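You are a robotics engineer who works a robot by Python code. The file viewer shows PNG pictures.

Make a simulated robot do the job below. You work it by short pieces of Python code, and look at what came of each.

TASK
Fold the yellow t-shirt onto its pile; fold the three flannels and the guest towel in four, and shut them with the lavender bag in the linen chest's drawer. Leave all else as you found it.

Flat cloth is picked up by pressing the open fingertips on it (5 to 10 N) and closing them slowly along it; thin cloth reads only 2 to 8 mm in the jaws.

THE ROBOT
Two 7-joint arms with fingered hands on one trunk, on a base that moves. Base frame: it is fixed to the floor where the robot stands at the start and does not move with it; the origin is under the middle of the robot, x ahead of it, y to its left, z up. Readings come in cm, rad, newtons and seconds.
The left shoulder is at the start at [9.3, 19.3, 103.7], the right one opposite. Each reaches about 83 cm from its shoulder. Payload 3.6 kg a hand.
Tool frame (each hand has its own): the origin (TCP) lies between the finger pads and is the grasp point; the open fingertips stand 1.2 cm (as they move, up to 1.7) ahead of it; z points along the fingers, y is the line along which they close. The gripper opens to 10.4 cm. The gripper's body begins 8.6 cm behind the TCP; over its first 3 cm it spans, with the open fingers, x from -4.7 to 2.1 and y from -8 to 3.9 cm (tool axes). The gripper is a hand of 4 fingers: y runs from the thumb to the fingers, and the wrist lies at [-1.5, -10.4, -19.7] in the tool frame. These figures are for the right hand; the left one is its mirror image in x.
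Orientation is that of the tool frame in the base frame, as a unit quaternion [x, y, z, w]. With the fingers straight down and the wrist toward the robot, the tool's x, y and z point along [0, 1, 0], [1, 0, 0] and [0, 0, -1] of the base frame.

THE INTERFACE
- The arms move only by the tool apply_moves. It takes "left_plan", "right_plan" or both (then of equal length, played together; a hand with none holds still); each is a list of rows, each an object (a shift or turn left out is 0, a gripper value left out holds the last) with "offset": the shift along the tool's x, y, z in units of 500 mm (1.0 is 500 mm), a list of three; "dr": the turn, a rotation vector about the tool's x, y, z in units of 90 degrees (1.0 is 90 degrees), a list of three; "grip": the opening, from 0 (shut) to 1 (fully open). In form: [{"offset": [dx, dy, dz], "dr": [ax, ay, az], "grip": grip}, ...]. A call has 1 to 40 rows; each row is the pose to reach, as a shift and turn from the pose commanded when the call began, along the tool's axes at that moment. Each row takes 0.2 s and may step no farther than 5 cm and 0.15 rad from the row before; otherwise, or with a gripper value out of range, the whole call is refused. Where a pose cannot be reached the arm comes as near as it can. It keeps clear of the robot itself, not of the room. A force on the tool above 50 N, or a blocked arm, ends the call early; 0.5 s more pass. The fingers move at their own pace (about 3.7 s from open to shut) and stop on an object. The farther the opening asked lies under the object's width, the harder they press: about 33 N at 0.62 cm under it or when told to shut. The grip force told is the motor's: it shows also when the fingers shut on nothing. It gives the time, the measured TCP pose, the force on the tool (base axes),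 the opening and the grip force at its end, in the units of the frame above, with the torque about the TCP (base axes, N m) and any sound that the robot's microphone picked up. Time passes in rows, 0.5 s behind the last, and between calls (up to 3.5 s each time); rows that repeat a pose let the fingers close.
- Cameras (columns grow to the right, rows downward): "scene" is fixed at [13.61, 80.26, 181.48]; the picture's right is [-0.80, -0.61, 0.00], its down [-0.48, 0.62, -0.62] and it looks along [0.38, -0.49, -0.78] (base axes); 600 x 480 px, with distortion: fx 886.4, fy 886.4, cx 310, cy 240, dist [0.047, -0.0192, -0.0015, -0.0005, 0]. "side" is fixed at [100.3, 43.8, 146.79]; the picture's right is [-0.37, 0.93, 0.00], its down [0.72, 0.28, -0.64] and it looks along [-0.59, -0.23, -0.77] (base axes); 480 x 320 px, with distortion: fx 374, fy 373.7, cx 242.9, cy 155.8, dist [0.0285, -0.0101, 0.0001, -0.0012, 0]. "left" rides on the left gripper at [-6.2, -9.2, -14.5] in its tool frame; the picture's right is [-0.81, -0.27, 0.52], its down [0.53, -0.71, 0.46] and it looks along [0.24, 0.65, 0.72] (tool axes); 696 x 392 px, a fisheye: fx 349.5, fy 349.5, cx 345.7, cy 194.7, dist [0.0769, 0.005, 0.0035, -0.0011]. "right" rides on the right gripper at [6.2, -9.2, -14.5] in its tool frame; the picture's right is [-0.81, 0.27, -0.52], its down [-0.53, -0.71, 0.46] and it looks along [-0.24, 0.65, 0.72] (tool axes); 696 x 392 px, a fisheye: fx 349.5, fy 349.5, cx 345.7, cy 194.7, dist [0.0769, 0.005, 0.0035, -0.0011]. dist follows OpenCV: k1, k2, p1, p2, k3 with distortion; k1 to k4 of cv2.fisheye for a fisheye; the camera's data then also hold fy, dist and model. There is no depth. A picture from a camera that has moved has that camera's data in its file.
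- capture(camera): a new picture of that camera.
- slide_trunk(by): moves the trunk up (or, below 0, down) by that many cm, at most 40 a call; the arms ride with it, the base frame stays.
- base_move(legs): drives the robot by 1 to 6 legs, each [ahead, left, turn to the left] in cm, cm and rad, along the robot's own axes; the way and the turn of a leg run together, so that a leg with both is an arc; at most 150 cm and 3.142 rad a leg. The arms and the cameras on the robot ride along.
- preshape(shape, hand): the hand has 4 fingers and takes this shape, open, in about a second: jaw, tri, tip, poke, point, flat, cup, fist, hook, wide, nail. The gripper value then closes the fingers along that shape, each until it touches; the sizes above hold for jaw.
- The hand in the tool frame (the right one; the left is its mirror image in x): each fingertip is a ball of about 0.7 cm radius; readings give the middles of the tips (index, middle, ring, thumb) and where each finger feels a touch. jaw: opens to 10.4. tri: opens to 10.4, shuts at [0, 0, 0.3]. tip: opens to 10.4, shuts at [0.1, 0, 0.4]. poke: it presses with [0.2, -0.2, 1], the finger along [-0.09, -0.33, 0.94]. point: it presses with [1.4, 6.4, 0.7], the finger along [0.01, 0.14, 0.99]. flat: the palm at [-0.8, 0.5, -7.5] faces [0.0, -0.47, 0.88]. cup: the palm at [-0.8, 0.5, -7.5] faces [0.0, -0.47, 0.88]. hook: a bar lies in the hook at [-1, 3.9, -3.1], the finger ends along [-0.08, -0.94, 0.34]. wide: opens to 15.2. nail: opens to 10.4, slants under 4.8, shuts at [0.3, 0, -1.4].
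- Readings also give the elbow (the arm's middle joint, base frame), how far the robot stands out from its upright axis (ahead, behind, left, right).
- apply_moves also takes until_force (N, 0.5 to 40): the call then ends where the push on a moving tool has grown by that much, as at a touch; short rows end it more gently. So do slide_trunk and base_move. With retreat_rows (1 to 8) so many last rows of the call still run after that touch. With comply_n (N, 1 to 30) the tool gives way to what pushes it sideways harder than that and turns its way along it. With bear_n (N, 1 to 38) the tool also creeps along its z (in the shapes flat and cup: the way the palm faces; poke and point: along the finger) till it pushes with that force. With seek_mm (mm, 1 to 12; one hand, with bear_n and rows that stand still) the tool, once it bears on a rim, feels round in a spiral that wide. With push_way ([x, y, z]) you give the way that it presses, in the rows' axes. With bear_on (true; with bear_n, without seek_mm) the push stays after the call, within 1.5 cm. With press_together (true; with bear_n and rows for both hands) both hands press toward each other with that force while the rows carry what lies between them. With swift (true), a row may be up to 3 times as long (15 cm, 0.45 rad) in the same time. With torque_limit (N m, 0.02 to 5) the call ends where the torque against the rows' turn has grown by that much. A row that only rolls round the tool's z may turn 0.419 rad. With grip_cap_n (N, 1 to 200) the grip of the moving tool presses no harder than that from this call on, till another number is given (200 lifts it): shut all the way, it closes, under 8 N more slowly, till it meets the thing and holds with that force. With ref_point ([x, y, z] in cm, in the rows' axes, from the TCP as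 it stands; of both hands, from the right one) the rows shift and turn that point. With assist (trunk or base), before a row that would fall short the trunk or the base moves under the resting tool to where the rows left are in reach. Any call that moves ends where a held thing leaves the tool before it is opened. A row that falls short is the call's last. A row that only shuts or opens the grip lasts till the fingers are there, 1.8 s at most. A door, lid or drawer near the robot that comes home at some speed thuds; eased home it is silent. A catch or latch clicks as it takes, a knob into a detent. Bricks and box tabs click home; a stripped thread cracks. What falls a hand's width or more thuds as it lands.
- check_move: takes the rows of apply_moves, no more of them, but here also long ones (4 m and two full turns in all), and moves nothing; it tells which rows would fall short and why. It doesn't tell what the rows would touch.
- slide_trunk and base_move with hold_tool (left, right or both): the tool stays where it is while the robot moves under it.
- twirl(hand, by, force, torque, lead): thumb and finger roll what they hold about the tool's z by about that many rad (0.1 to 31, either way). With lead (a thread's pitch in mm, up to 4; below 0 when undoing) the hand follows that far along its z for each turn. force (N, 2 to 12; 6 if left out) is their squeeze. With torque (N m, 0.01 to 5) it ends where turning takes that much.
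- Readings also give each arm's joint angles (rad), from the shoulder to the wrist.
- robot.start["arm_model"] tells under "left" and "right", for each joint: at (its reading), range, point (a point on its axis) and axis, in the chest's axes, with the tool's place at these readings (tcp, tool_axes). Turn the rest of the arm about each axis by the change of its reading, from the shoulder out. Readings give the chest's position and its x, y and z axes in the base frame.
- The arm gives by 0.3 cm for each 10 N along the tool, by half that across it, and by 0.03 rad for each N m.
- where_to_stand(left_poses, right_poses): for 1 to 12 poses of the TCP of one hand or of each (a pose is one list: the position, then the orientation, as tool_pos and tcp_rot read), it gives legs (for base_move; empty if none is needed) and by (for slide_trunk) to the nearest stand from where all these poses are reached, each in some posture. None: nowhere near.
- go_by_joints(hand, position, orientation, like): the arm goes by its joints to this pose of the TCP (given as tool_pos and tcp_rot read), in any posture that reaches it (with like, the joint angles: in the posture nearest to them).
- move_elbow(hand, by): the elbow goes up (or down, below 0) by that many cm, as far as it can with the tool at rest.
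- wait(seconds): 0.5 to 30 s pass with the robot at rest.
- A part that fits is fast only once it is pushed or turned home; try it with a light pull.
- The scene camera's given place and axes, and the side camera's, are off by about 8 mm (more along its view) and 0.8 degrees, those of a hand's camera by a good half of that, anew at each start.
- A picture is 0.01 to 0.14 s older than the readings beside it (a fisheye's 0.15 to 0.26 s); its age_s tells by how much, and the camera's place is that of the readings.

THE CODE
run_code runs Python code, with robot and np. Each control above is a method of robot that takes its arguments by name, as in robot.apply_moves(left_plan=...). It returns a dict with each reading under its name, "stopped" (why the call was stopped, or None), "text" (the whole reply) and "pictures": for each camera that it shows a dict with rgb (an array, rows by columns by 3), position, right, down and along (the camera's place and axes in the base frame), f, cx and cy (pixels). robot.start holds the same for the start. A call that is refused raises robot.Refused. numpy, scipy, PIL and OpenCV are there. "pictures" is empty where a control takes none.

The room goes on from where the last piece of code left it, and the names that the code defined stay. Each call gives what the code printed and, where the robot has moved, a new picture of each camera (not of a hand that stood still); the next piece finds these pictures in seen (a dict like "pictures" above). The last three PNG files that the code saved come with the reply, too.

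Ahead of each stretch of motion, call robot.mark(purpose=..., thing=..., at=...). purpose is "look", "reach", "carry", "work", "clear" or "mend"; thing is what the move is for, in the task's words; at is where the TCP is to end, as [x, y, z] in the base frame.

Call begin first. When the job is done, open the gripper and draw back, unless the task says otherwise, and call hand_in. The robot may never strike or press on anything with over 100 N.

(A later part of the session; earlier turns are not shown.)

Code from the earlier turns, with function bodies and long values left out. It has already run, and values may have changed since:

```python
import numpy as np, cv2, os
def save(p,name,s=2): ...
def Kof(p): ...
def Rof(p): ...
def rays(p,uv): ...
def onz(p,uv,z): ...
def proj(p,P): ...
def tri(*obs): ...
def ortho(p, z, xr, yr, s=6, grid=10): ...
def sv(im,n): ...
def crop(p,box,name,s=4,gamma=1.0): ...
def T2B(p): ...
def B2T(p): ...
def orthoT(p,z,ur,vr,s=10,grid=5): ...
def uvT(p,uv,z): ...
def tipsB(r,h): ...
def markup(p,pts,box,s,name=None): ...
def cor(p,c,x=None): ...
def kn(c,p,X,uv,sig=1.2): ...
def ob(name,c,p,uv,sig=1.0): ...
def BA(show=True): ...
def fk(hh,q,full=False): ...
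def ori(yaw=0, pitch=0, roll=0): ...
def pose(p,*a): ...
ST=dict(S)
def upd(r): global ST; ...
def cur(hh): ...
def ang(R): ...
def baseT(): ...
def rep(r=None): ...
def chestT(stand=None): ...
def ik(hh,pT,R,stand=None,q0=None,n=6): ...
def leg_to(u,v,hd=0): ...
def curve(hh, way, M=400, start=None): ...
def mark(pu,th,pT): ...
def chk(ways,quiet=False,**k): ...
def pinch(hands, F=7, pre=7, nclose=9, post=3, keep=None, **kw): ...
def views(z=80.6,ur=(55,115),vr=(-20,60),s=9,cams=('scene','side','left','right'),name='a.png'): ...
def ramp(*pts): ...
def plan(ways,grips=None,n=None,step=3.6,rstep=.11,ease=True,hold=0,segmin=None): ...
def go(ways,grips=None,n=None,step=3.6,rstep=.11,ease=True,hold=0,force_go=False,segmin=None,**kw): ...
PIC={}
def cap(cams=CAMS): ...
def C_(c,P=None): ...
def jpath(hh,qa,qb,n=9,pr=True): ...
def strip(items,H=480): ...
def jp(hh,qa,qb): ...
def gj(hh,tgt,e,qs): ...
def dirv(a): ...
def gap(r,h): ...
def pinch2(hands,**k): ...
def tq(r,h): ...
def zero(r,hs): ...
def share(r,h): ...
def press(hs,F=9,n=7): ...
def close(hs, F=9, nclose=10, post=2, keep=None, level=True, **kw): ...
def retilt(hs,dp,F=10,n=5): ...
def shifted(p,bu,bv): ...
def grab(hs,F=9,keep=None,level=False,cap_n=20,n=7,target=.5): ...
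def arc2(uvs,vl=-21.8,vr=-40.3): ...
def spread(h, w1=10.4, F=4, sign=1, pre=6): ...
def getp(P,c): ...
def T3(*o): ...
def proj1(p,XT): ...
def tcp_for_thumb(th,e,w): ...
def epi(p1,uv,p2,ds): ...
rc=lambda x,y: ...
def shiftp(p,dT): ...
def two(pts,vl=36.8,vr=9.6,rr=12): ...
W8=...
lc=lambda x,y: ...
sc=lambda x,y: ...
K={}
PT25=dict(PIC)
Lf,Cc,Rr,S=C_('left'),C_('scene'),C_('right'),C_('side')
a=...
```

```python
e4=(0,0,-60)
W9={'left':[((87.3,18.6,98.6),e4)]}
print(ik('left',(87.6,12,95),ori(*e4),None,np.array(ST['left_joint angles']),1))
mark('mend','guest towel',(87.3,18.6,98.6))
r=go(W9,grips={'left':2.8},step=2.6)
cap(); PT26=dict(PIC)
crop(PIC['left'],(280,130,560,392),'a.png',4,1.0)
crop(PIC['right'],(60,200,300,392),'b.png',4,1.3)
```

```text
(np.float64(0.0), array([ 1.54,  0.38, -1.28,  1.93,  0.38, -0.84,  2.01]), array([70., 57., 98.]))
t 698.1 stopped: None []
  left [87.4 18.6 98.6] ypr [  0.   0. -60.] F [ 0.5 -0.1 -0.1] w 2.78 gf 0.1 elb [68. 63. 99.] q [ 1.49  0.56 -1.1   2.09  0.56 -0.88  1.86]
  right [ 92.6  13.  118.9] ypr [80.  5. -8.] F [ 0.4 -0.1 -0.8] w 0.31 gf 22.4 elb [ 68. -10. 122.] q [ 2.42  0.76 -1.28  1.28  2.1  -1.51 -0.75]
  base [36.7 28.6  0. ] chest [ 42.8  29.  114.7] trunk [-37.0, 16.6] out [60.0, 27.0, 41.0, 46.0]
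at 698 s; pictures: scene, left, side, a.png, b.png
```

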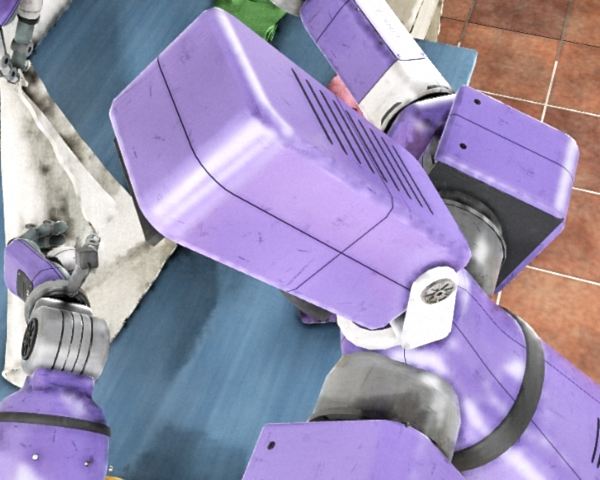

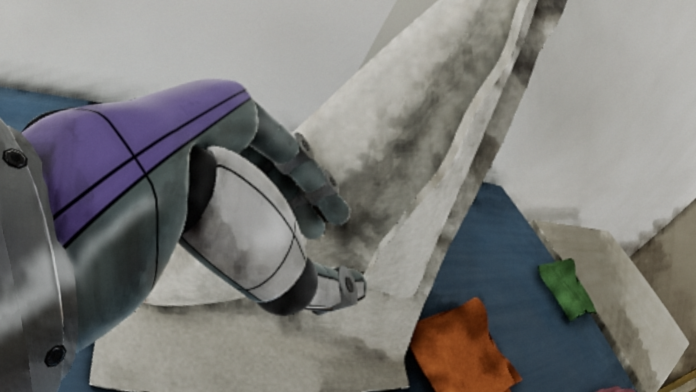

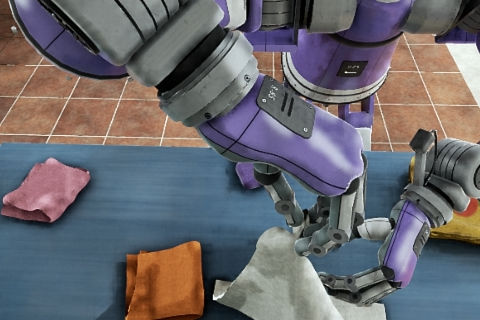

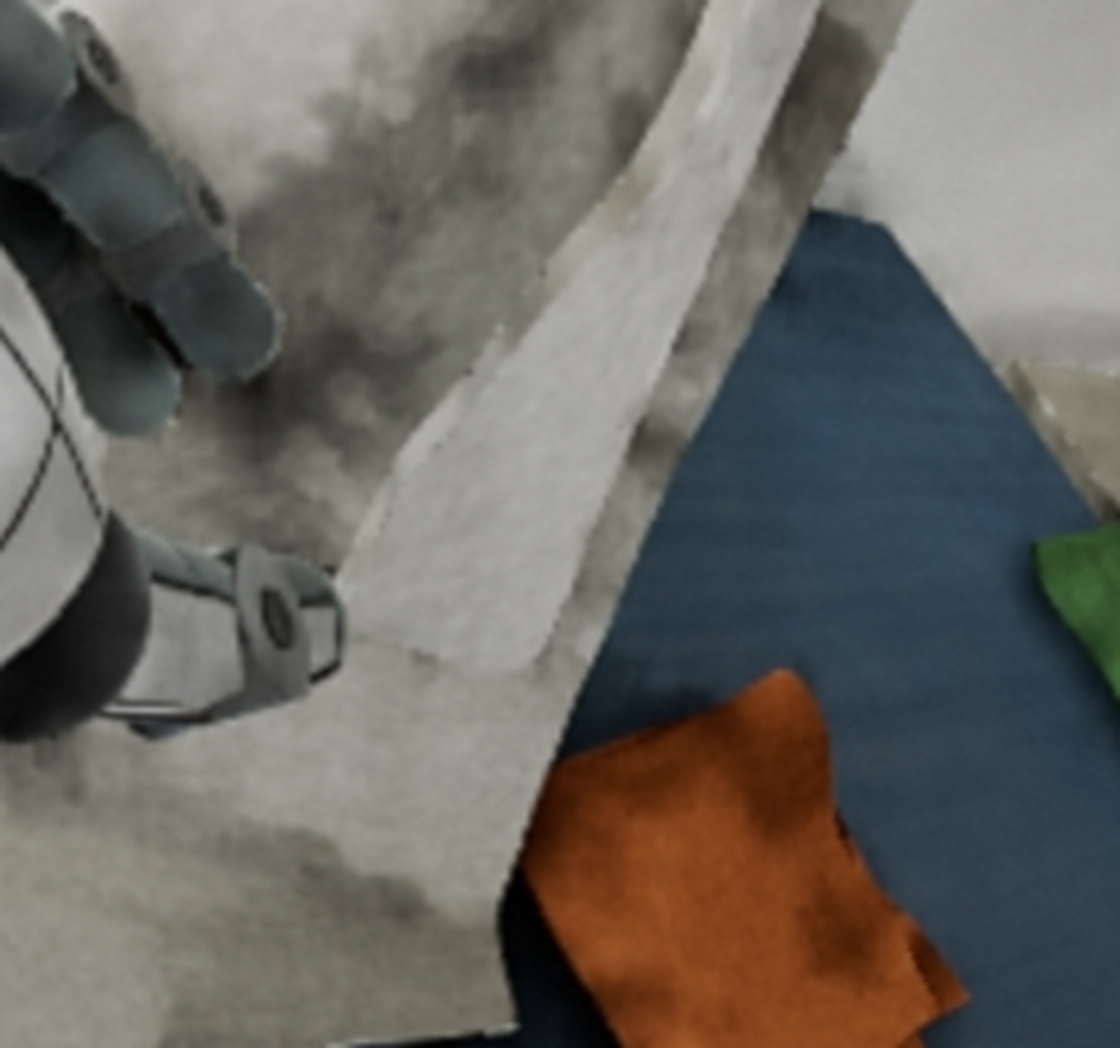

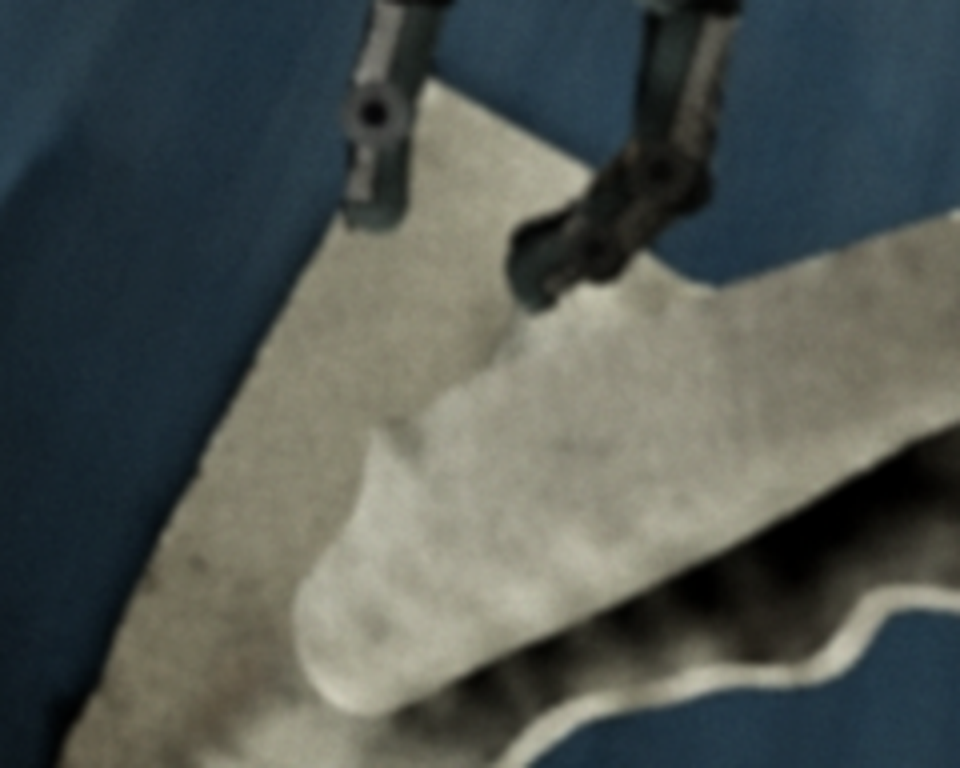

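```python
L26,R26=C_('left'),C_('right');L25=C_('left',PT25)
p,R=cur('left')
def tl(o): return o[0],o[1],(R.T@(T2B(o[0])-p)).round(1)
print('tip L/R',tl(T3((L26,(360,286)),(R26,(153.8,307)))))
print('tip L25/R',tl(T3((L25,(470+208/3.636,220+255/3.636)),(R26,(153.8,307)))))
print('tip L/L25',tl(T3((L26,(360,286)),(L25,(470+208/3.636,220+255/3.636)))))
print('kink L/L25',tl(T3((L26,(380,245)),(L25,(470+268/3.636,220+120/3.636)))))
print('fold',tl(T3((L26,(280+520/4,130+668/4)),(R26,(60+305/4,200+660/4)))))
tp=tipsB(r,'left');print('tips in right',proj(R26,tp).round(0),(60+530/4,200+275/4),(60+378/4,200+212/4))
for uv in ((380,245),(370,262),(400,220)):
    o=np.array(L26['position']);d=rays(L26,uv)[0];print(uv)
    for s in (20,22,24,26):
        X=o+d*s;print('   ',B2T(X).round(1),proj(R26,X).round(0),(R.T@(X-p)).round(1))
```

```text
tip L/R (array([87.7, 14.3, 94.3]), [0.05, 0.05], array([1.6, 0.3, 5.9]))
tip L25/R (array([87.3, 14.3, 93.9]), [0.45, 0.45], array([ 2. , -0.1,  6.1]))
tip L/L25 (array([87.2, 14.4, 94.2]), [0.52, 0.52], array([ 1.7, -0.2,  5.8]))
kink L/L25 (array([87.6, 15.1, 98. ]), [0.45, 0.45], array([-1.2,  0.2,  3.3]))
fold (array([88. ,  8.4, 92.2]), [0.1, 0.1], array([ 0.5,  0.5, 12. ]))
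tips in right [[195. 272.]
 [192. 268.]
 [192. 261.]
 [154. 251.]] (192.5, 268.75) (154.5, 253.0)
(380, 245)
    [88.1 15.1 98.2] [[169. 293.]] [-1.4  0.7  3.3]
    [89.1 13.9 97. ] [[172. 311.]] [-0.9  1.7  4.9]
    [90.1 12.7 95.7] [[174. 328.]] [-0.4  2.7  6.6]
    [91.1 11.5 94.5] [[177. 344.]] [0.  3.7 8.2]
(370, 262)
    [87.5 15.5 97.3] [[163. 289.]] [-0.4  0.1  3.3]
    [88.4 14.3 96. ] [[165. 306.]] [0.1 1.  5. ]
    [89.4 13.2 94.7] [[167. 323.]] [0.7 2.  6.6]
    [90.3 12.  93.4] [[169. 338.]] [1.3 2.9 8.3]
(400, 220)
    [88.8 14.3 99.7] [[177. 300.]] [-3.   1.4  3.2]
    [89.8 13.  98.6] [[181. 319.]] [-2.7  2.4  4.9]
    [90.9 11.7 97.5] [[185. 338.]] [-2.4  3.5  6.5]
    [92.  10.5 96.4] [[188. 355.]] [-2.1  4.6  8.2]
at 698 s; pictures: none, as the robot has not moved
```

```python
t2=B2T(p+R@np.array([-.6,0,6.5]))
mark('mend','guest towel',t2)
r=go({'left':[(t2,e4)]},n=6,hold=1)
cap(); 
a=strip([(PIC['left'],(280,150,480,350)),(PIC['right'],(90,220,260,392))],560);sv(a,'a.png')
```

```text
t 699.7 stopped: None []
  left [87.4 12.7 95.8] ypr [ -0.   0. -60.] F [ 0.5 -0.1 -0.1] w 2.78 gf 0.2 elb [69. 57. 97.] q [ 1.46  0.37 -1.17  1.96  0.43 -0.9   1.88]
  right [ 92.6  13.  118.9] ypr [80.  5. -8.] F [ 0.4 -0.3 -0.7] w 0.31 gf 22.4 elb [ 68. -10. 122.] q [ 2.43  0.76 -1.28  1.28  2.1  -1.51 -0.75]
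  base [36.7 28.6  0. ] chest [ 42.8  29.  114.6] trunk [-37.0, 16.6] out [60.0, 27.0, 35.0, 46.0]
at 701 s; pictures: scene, left, side, a.png
```

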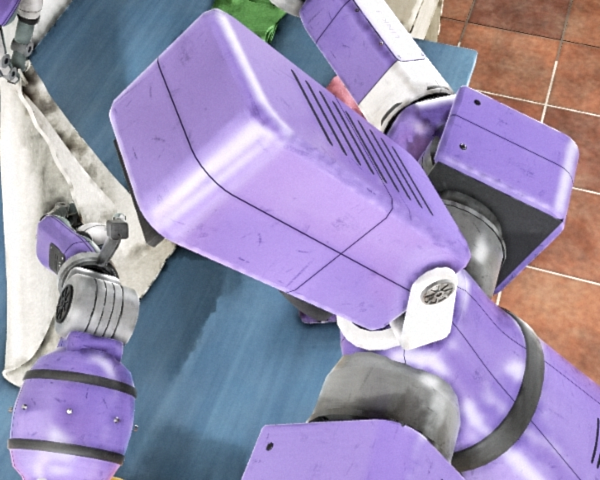

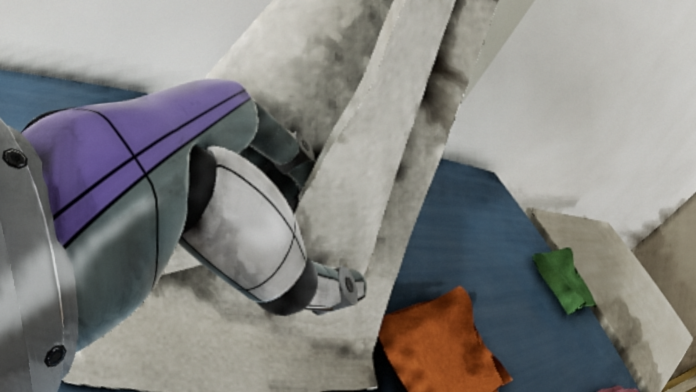

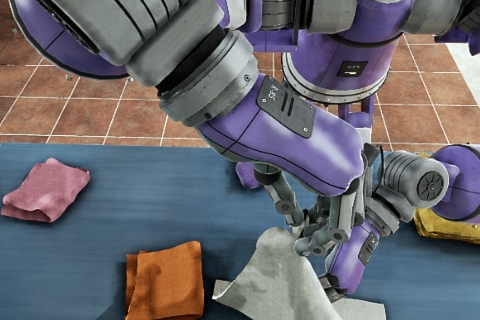

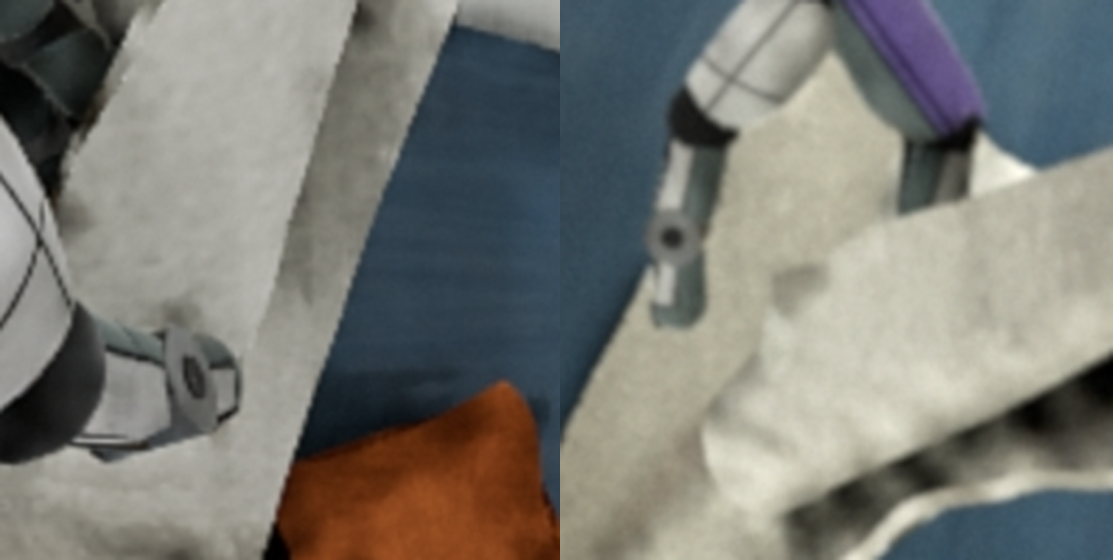

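```python
rows=[{'offset':[0,0,0],'grip':max(0,(2.8-.55*i))/10.4} for i in range(1,7)]+[{'offset':[0,0,0],'grip':0}]*3
r=robot.apply_moves(left_plan=rows,grip_cap_n=22);rep(r)
print(gap(r,'left'),r.get('left_touch'),r['left_fingertips'])
cap()
a=strip([(PIC['left'],(280,150,480,350)),(PIC['right'],(90,220,260,392))],560);sv(a,'a.png')
```

```text
t 704.0 stopped: None []
  left [87.4 12.7 95.8] ypr [ -0.   0. -60.] F [ 0.6 -0.1  0. ] w 0.47 gf 22.2 elb [69. 57. 97.] q [ 1.46  0.37 -1.17  1.96  0.43 -0.9   1.89]
  right [ 92.6  13.  118.9] ypr [80.  5. -8.] F [ 0.3 -0.2 -0.7] w 0.31 gf 22.7 elb [ 68. -10. 122.] q [ 2.43  0.76 -1.28  1.28  2.1  -1.51 -0.75]
  base [36.7 28.6  0. ] chest [ 42.8  29.  114.6] trunk [-37.0, 16.6] out [60.0, 27.0, 35.0, 46.0]
(1.37, 0.05) None [[-0.74, 1.07, 0.4], [1.15, 0.88, 0.29], [2.77, 0.49, 0.01], [-0.23, -0.49, 0.05]]
at 704 s; pictures: scene, left, side, a.png
```

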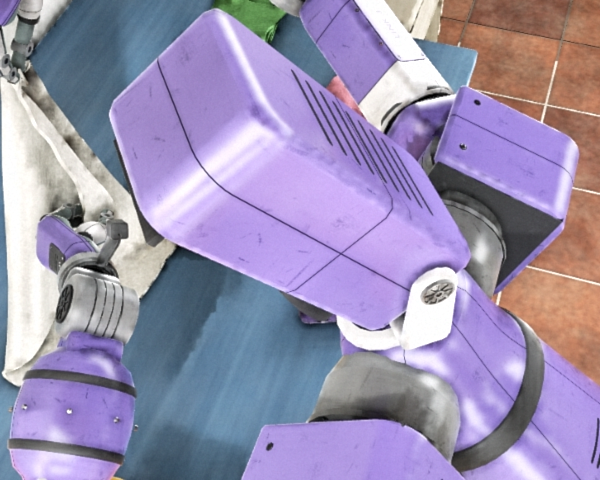

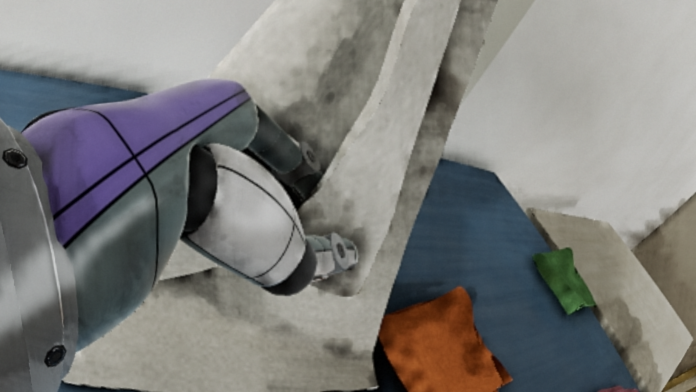

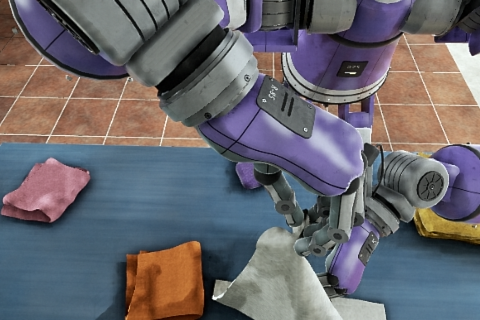

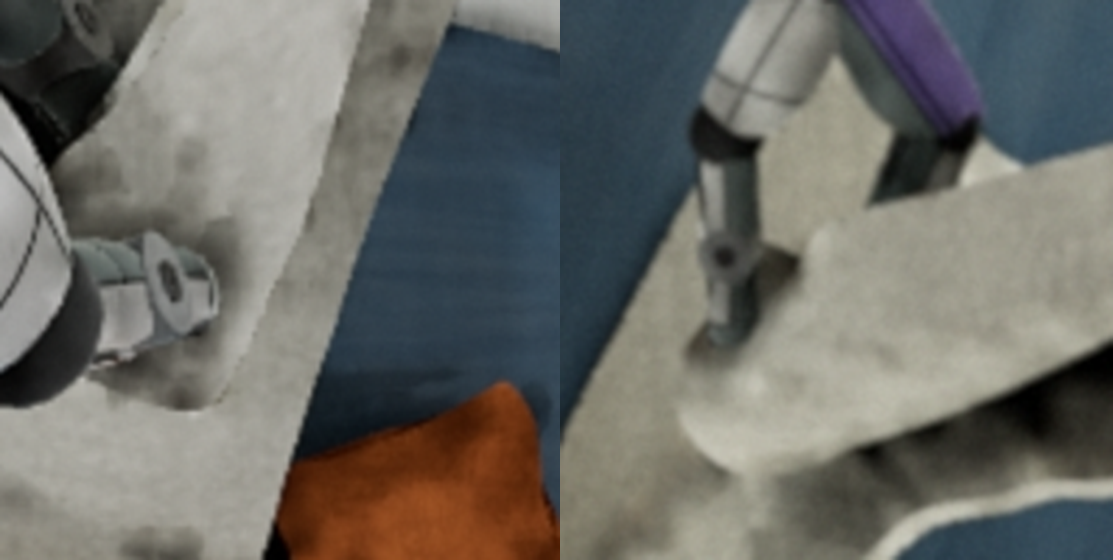

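```python
W10={'left':[((88,22.5,99.5),(0,3,-48)),((90,30,108),(0,10,-22)),((92,32.6,117),(0,16,0))],'right':[((92.5,11.5,118.5),(81,4,-8)),((92.5,10,118),(83,2,-8)),((92.5,9.2,117),(85,0,-8))]}
for a_,b_ in zip(W10['left'],W10['right']): print(np.linalg.norm(np.array(a_[0])-b_[0]))
mark('mend','guest towel',(92,32.6,117))
r=go(W10,step=2.4,hold=2)
cap(); PT27=dict(PIC)
views(80.8,(72,112),(0,42),14,('scene','side'),'a.png')
```

```text
22.41093483101497
22.5
23.405341270744163
t 707.9 stopped: None []
  left [ 91.9  32.5 117.1] ypr [-0. 16.  0.] F [ 0.7 -4.1 -0.6] w 0.0 gf 22.0 elb [ 72.  60. 122.] q [ 2.37  0.48 -1.23  1.88  1.02 -1.73  1.24]
  right [ 92.6   9.3 117.1] ypr [85.  0. -8.] F [-0.1  3.6 -0.1] w 0.31 gf 21.3 elb [ 67. -10. 122.] q [ 2.41  0.78 -1.28  1.23  2.08 -1.61 -0.89]
  base [36.7 28.6  0. ] chest [ 42.8  29.  114.6] trunk [-37.0, 16.6] out [60.0, 27.0, 38.0, 46.0]
at 709 s; pictures: scene, right, left, side, a.png
```

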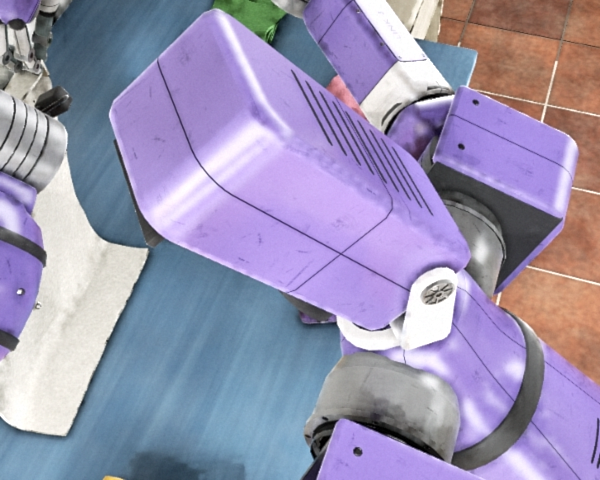

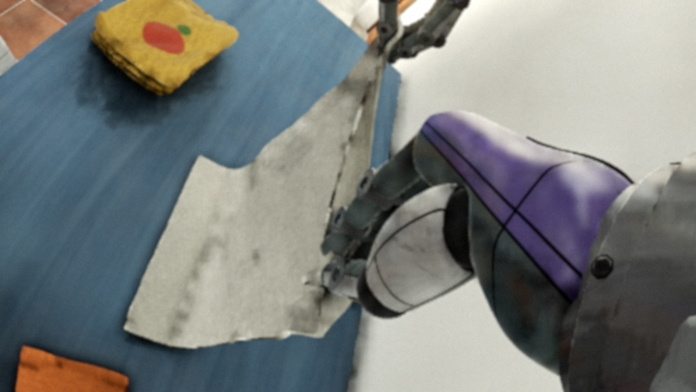

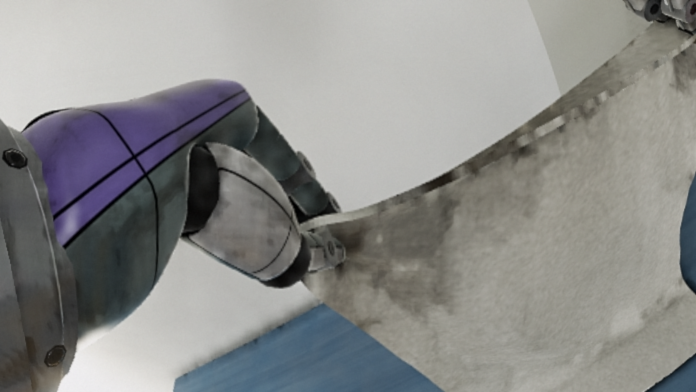

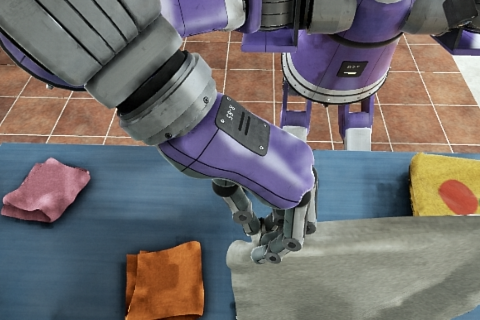

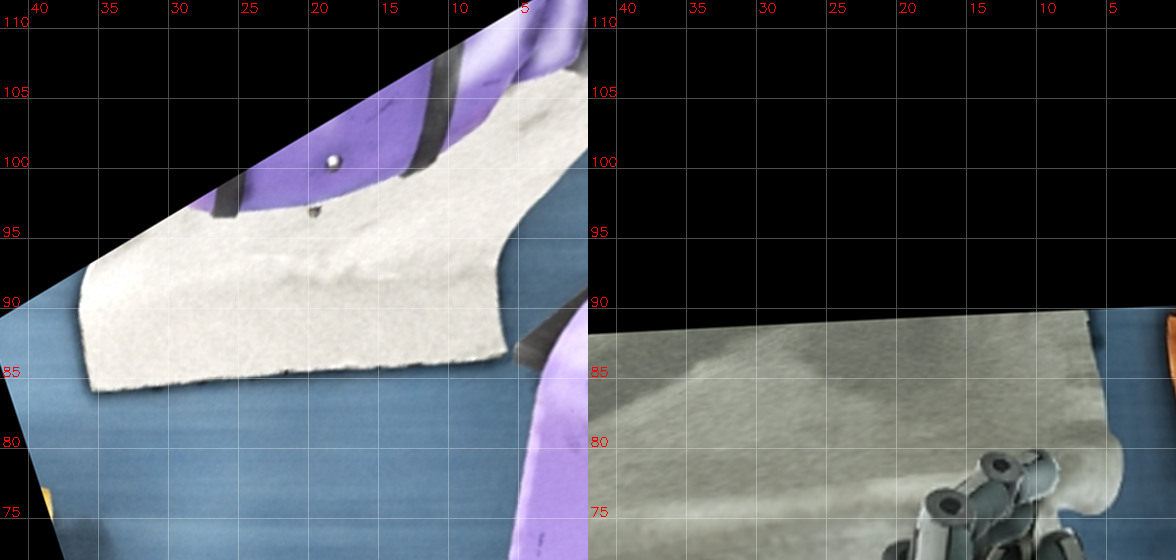

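```python
W11={'left':[((98.5,32.9,109.5),(3,12,0)),((104,33.3,102.8),(4,10,0)),((105.7,33.4,99.8),(4,10,0)),((98,32.9,99),(4,14,0)),((91,32.4,93.5),(4,20,0)),((87.3,32.1,86.5),(4,26,0))],
     'right':[((100.3,10.6,109.7),(87,0,-17)),((106,11.1,103.2),(85,0,-26)),((107.6,11.2,100.4),(85,0,-28)),((100,10.7,99.8),(89,0,-17)),((93,10.2,94.3),(93,0,-9)),((89,9.9,86.5),(94,0,-4))]}
print(chk(W11,step=2.4))
mark('work','guest towel',(89,9.9,86.5))
r=go(W11,step=2.3)
cap(); PT28=dict(PIC)
views(80.8,(74,114),(0,42),14,('scene','side','left','right'),'a.png')
```

```text
23 rows: ['every row is in reach']
True
t 714.5 stopped: None []
  left [87.4 32.1 86.4] ypr [ 4. 26. -0.] F [ 0.7 -0.5 -0.2] w 0.0 gf 22.8 elb [ 71.  61. 104.] q [ 1.78  0.51 -1.77  2.2   0.06 -1.72  1.78]
  right [88.8  9.7 86.4] ypr [94. -0. -4.] F [0.3 0.2 0. ] w 0.31 gf 21.8 elb [ 64. -14. 109.] q [ 1.85  0.97 -1.44  1.56  2.   -1.15 -1.22]
  base [36.7 28.6  0. ] chest [ 42.8  29.  114.6] trunk [-37.0, 16.6] out [58.0, 27.0, 38.0, 50.0]
at 715 s; pictures: scene, right, left, side, a.png
```

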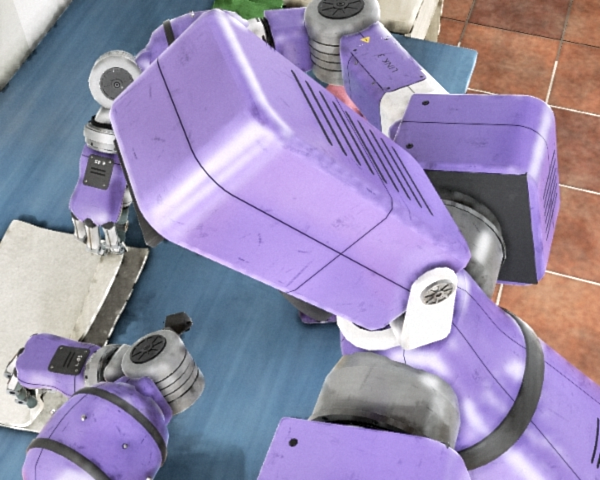

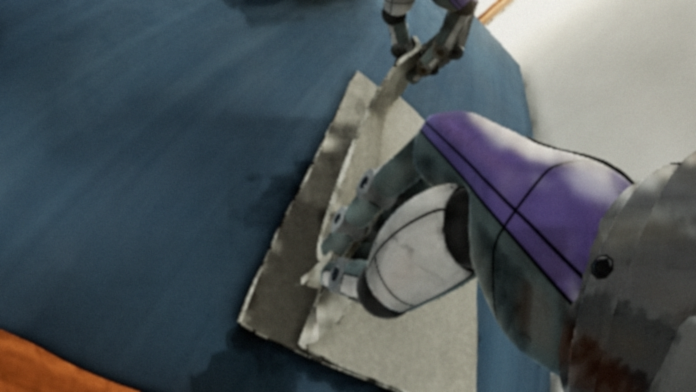

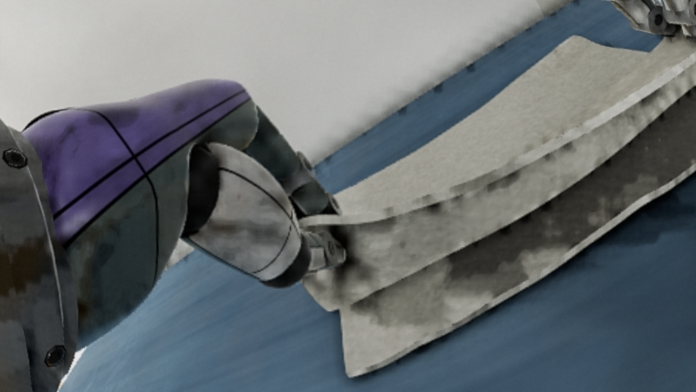

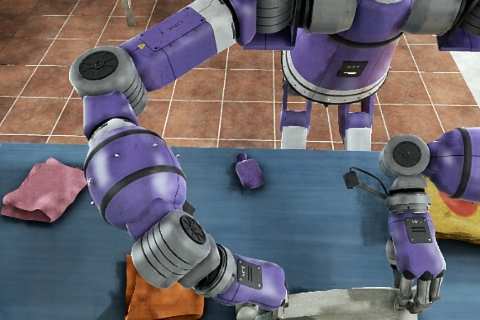

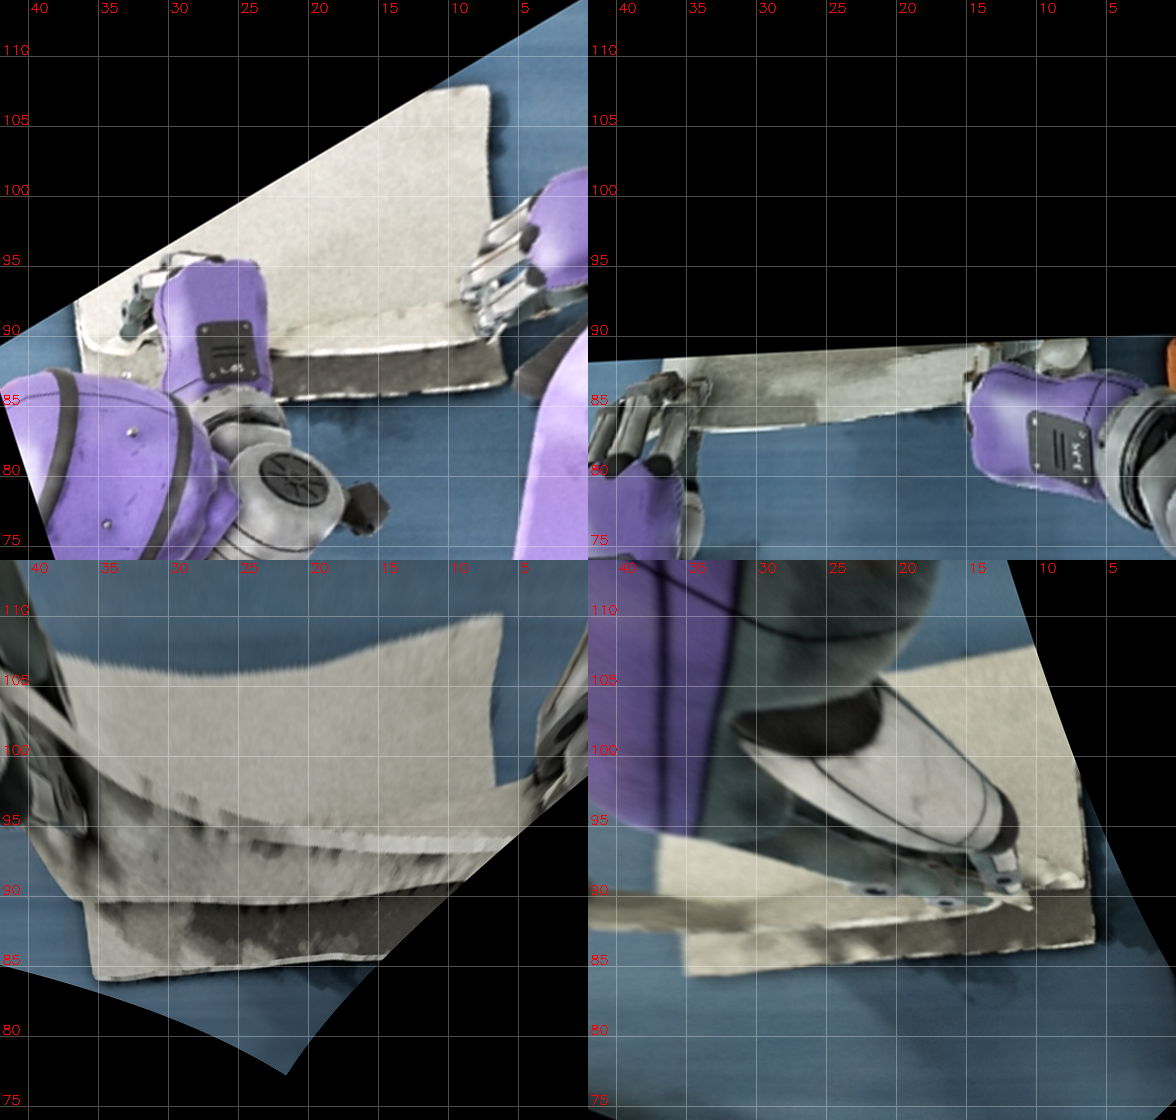

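```python
arc=[(93.5,95,-9,93),(101,101.8,-18,89),(107.5,101.3,-28,85),(108.5,98.3,-29,85),(103.5,96,-22,87),(97,91.8,-13,91),(91.5,86.3,-6,94)]
W12={'right':[((u,9.7+.07*(u-89),z),(y,0,ro)) for u,z,ro,y in arc],
     'left':[((u-1.9,32.0+.07*(u-89),z-.6),(4,p_,0)) for (u,z,ro,y),p_ in zip(arc,(20,14,10,10,14,20,26))]}
print(chk(W12,step=2.4))
mark('mend','guest towel',(91.5,9.9,86.3))
r=go(W12,step=2.3)
cap(); PT29=dict(PIC)
views(80.8,(74,114),(0,42),14,('scene','side','left','right'),'a.png')
```

```text
24 rows: ['every row is in reach']
True
t 720.1 stopped: None []
  left [89.7 32.2 85.7] ypr [ 4. 26.  0.] F [ 0.5 -0.5 -0.2] w 0.0 gf 22.2 elb [ 71.  61. 103.] q [ 1.74  0.51 -1.72  2.11  0.05 -1.65  1.73]
  right [91.5  9.9 86.3] ypr [94. -0. -6.] F [0.5 0.  0. ] w 0.31 gf 21.9 elb [ 66. -13. 109.] q [ 1.85  0.9  -1.42  1.45  1.99 -1.16 -1.28]
  base [36.7 28.6  0. ] chest [ 42.8  29.  114.7] trunk [-37.0, 16.6] out [60.0, 27.0, 38.0, 49.0]
at 720 s; pictures: scene, right, left, side, a.png
```

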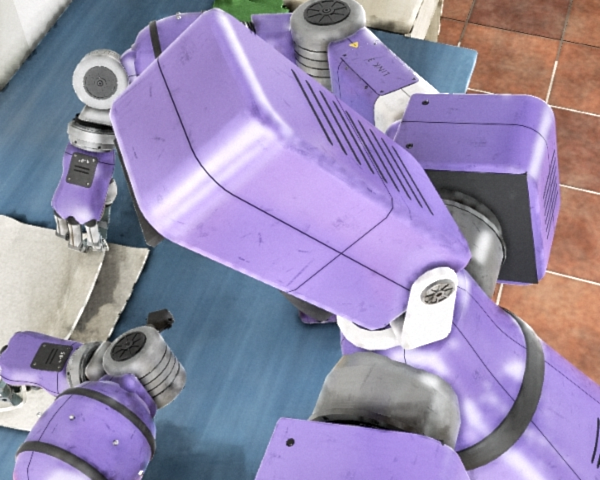

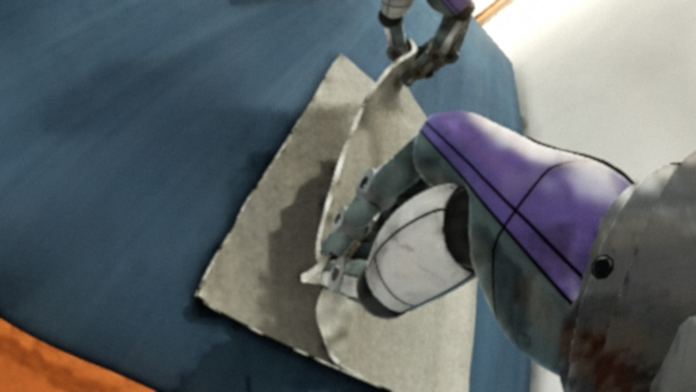

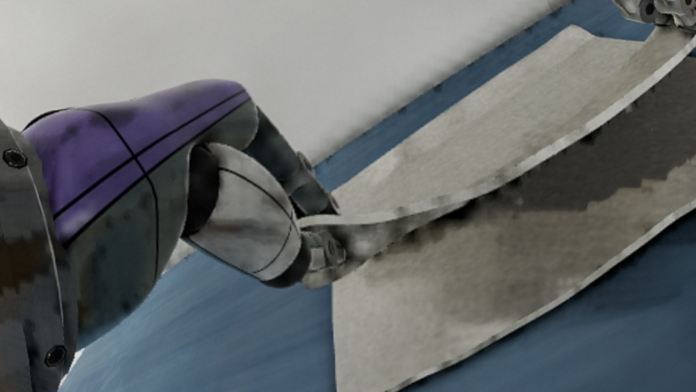

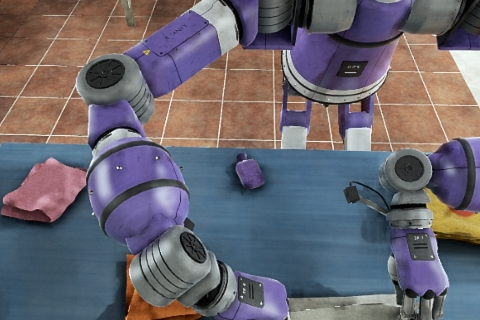

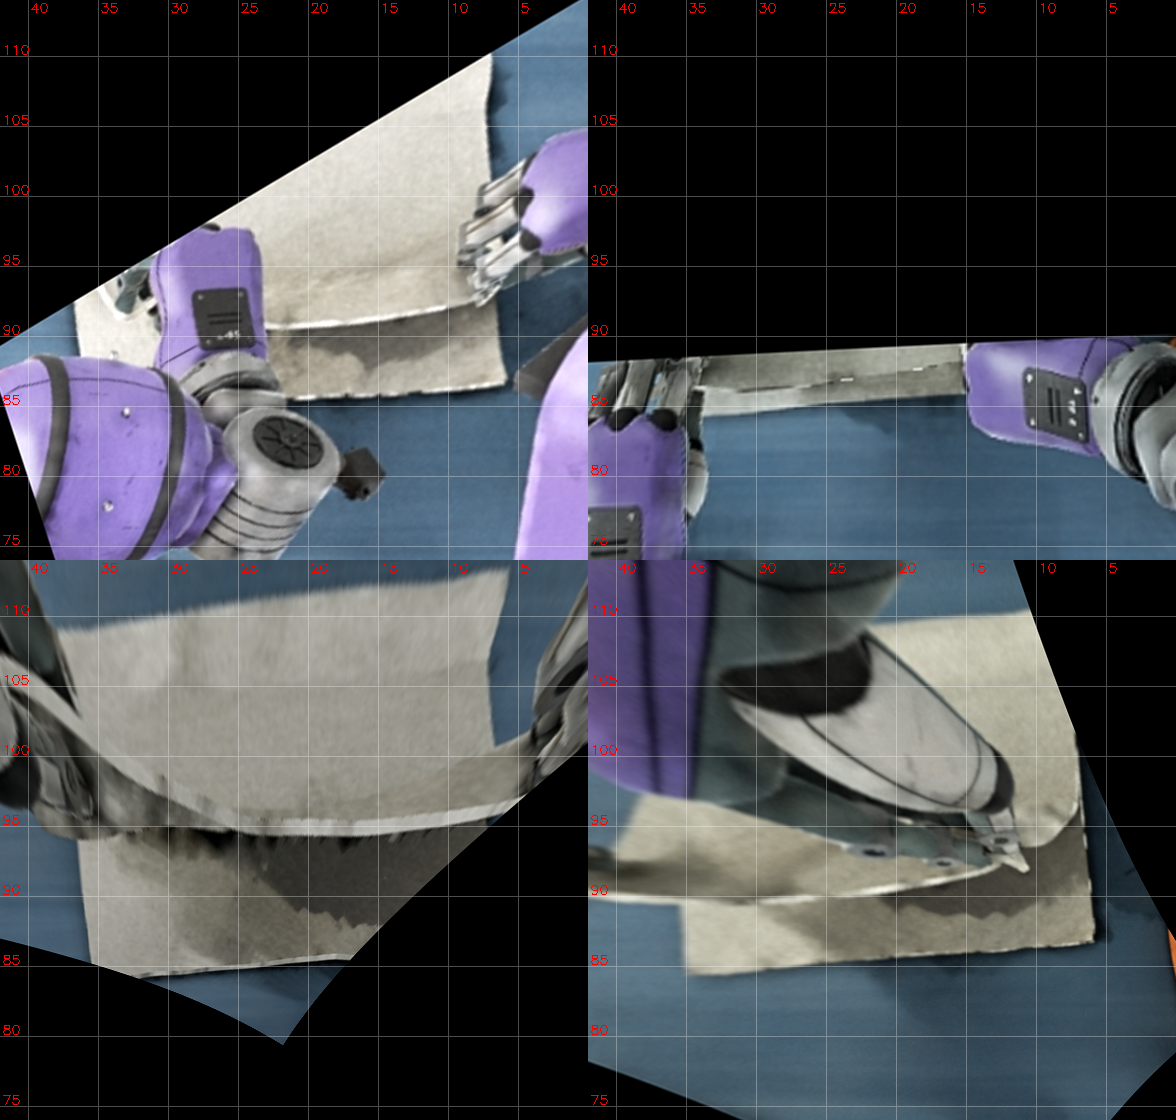

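```python
def arcW(arc,ps): return {'right':[((u,9.7+.07*(u-89),z),(y,0,ro)) for u,z,ro,y in arc],
     'left':[((u-1.9,32.0+.07*(u-89),z-.6),(4,p_,0)) for (u,z,ro,y),p_ in zip(arc,ps)]}
mark('mend','guest towel',(97,10.2,95.3))
r=go(arcW([(97,95.3,-12,92)],(20,)),step=2.0)
cap(); PT30=dict(PIC)
views(81.6,(80,116),(0,42),14,('scene','side','left','right'),'a.png')
```

```text
t 722.1 stopped: None []
  left [95.1 32.6 94.7] ypr [ 4. 20. -0.] F [ 0.5 -0.5 -0.3] w 0.0 gf 21.9 elb [ 73.  61. 109.] q [ 1.93  0.52 -1.52  2.    0.42 -1.56  1.53]
  right [97.1 10.3 95.3] ypr [ 92.   0. -12.] F [ 0.3 -0.  -0.3] w 0.31 gf 21.8 elb [ 68. -11. 112.] q [ 1.98  0.81 -1.33  1.3   1.98 -1.26 -1.26]
  base [36.7 28.6  0. ] chest [ 42.8  29.  114.8] trunk [-37.0, 16.6] out [64.0, 27.0, 38.0, 47.0]
at 723 s; pictures: scene, right, left, side, a.png
```

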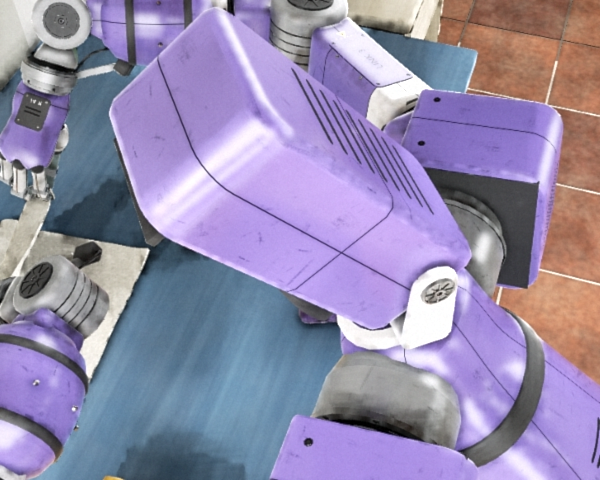

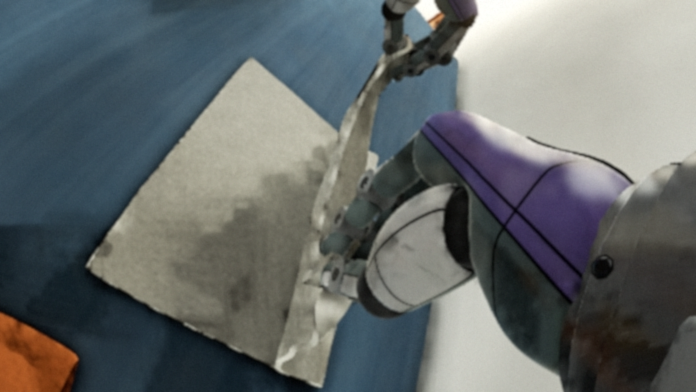

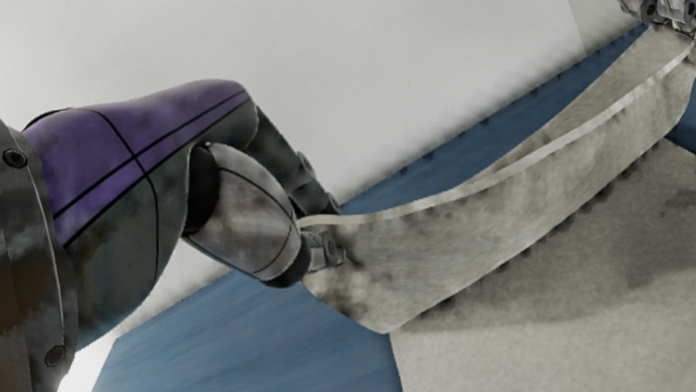

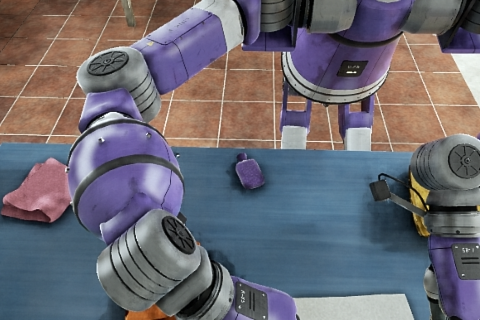

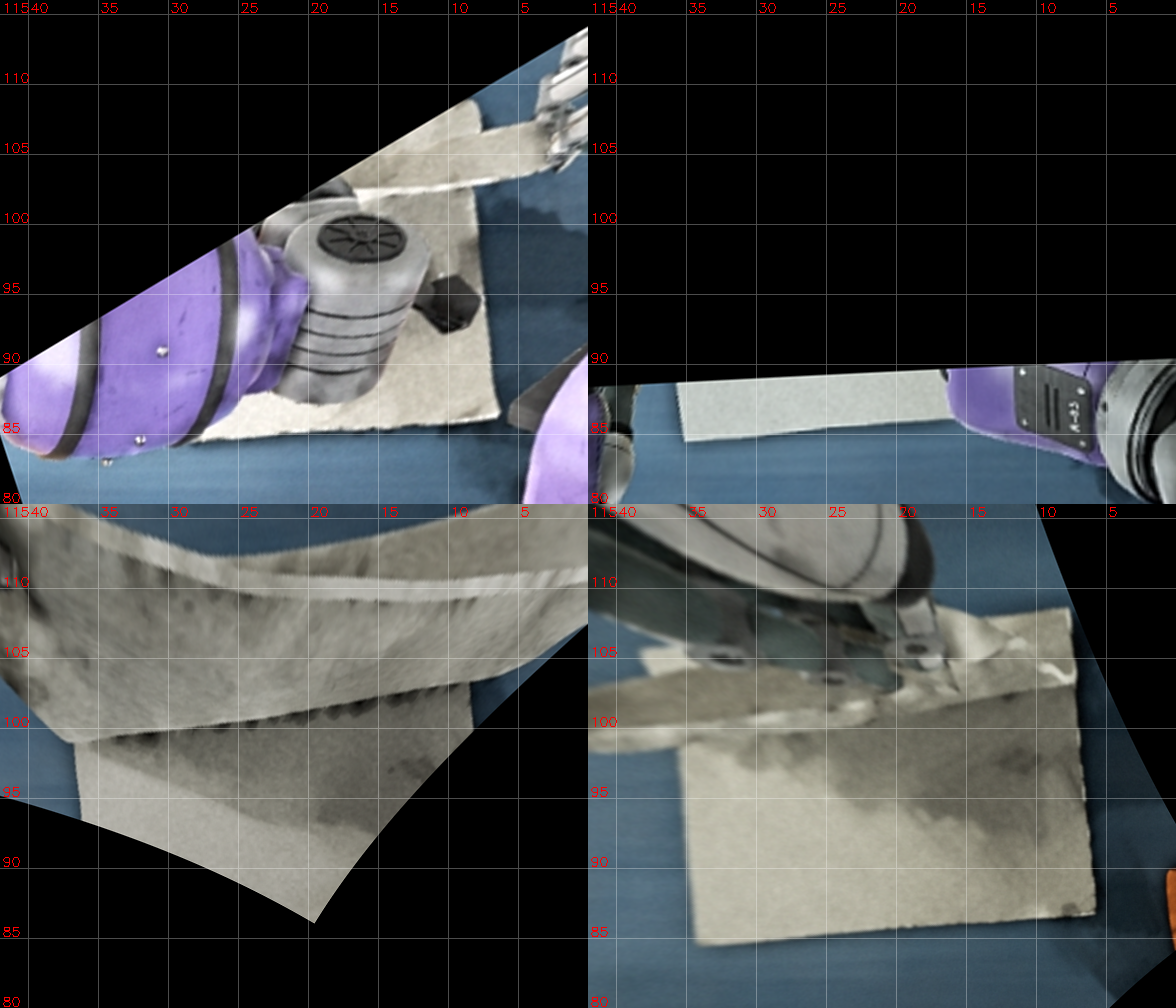

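```python
W13={'right':[((93.5,10,90),(93,0,-8)),((89.8,9.8,84.8),(94,0,-4)),((88.2,9.7,82.5),(94,0,-2))],
     'left':[((91.6,32.4,89.3),(4,24,0)),((87.8,32.2,84.5),(4,28,0)),((86.2,32.1,82.5),(4,30,0))]}
mark('work','guest towel',(88.2,9.7,82.5))
r=go(W13,step=2.0)
cap(); PT31=dict(PIC)
views(81,(78,114),(0,42),14,('scene','side','left','right'),'a.png')
```

```text
t 725.1 stopped: None []
  left [86.1 32.1 82.6] ypr [ 4. 30. -0.] F [ 0.7 -0.7 -0.3] w 0.0 gf 21.8 elb [ 70.  60. 100.] q [ 1.66  0.49 -1.83  2.15 -0.14 -1.74  1.81]
  right [88.2  9.6 82.5] ypr [94.  0. -2.] F [0.2 0.  0.2] w 0.31 gf 21.7 elb [ 64. -14. 107.] q [ 1.78  0.94 -1.46  1.52  1.99 -1.11 -1.26]
  base [36.7 28.6  0. ] chest [ 42.8  29.  114.6] trunk [-37.0, 16.6] out [57.0, 27.0, 38.0, 50.0]
at 725 s; pictures: scene, right, left, side, a.png
```

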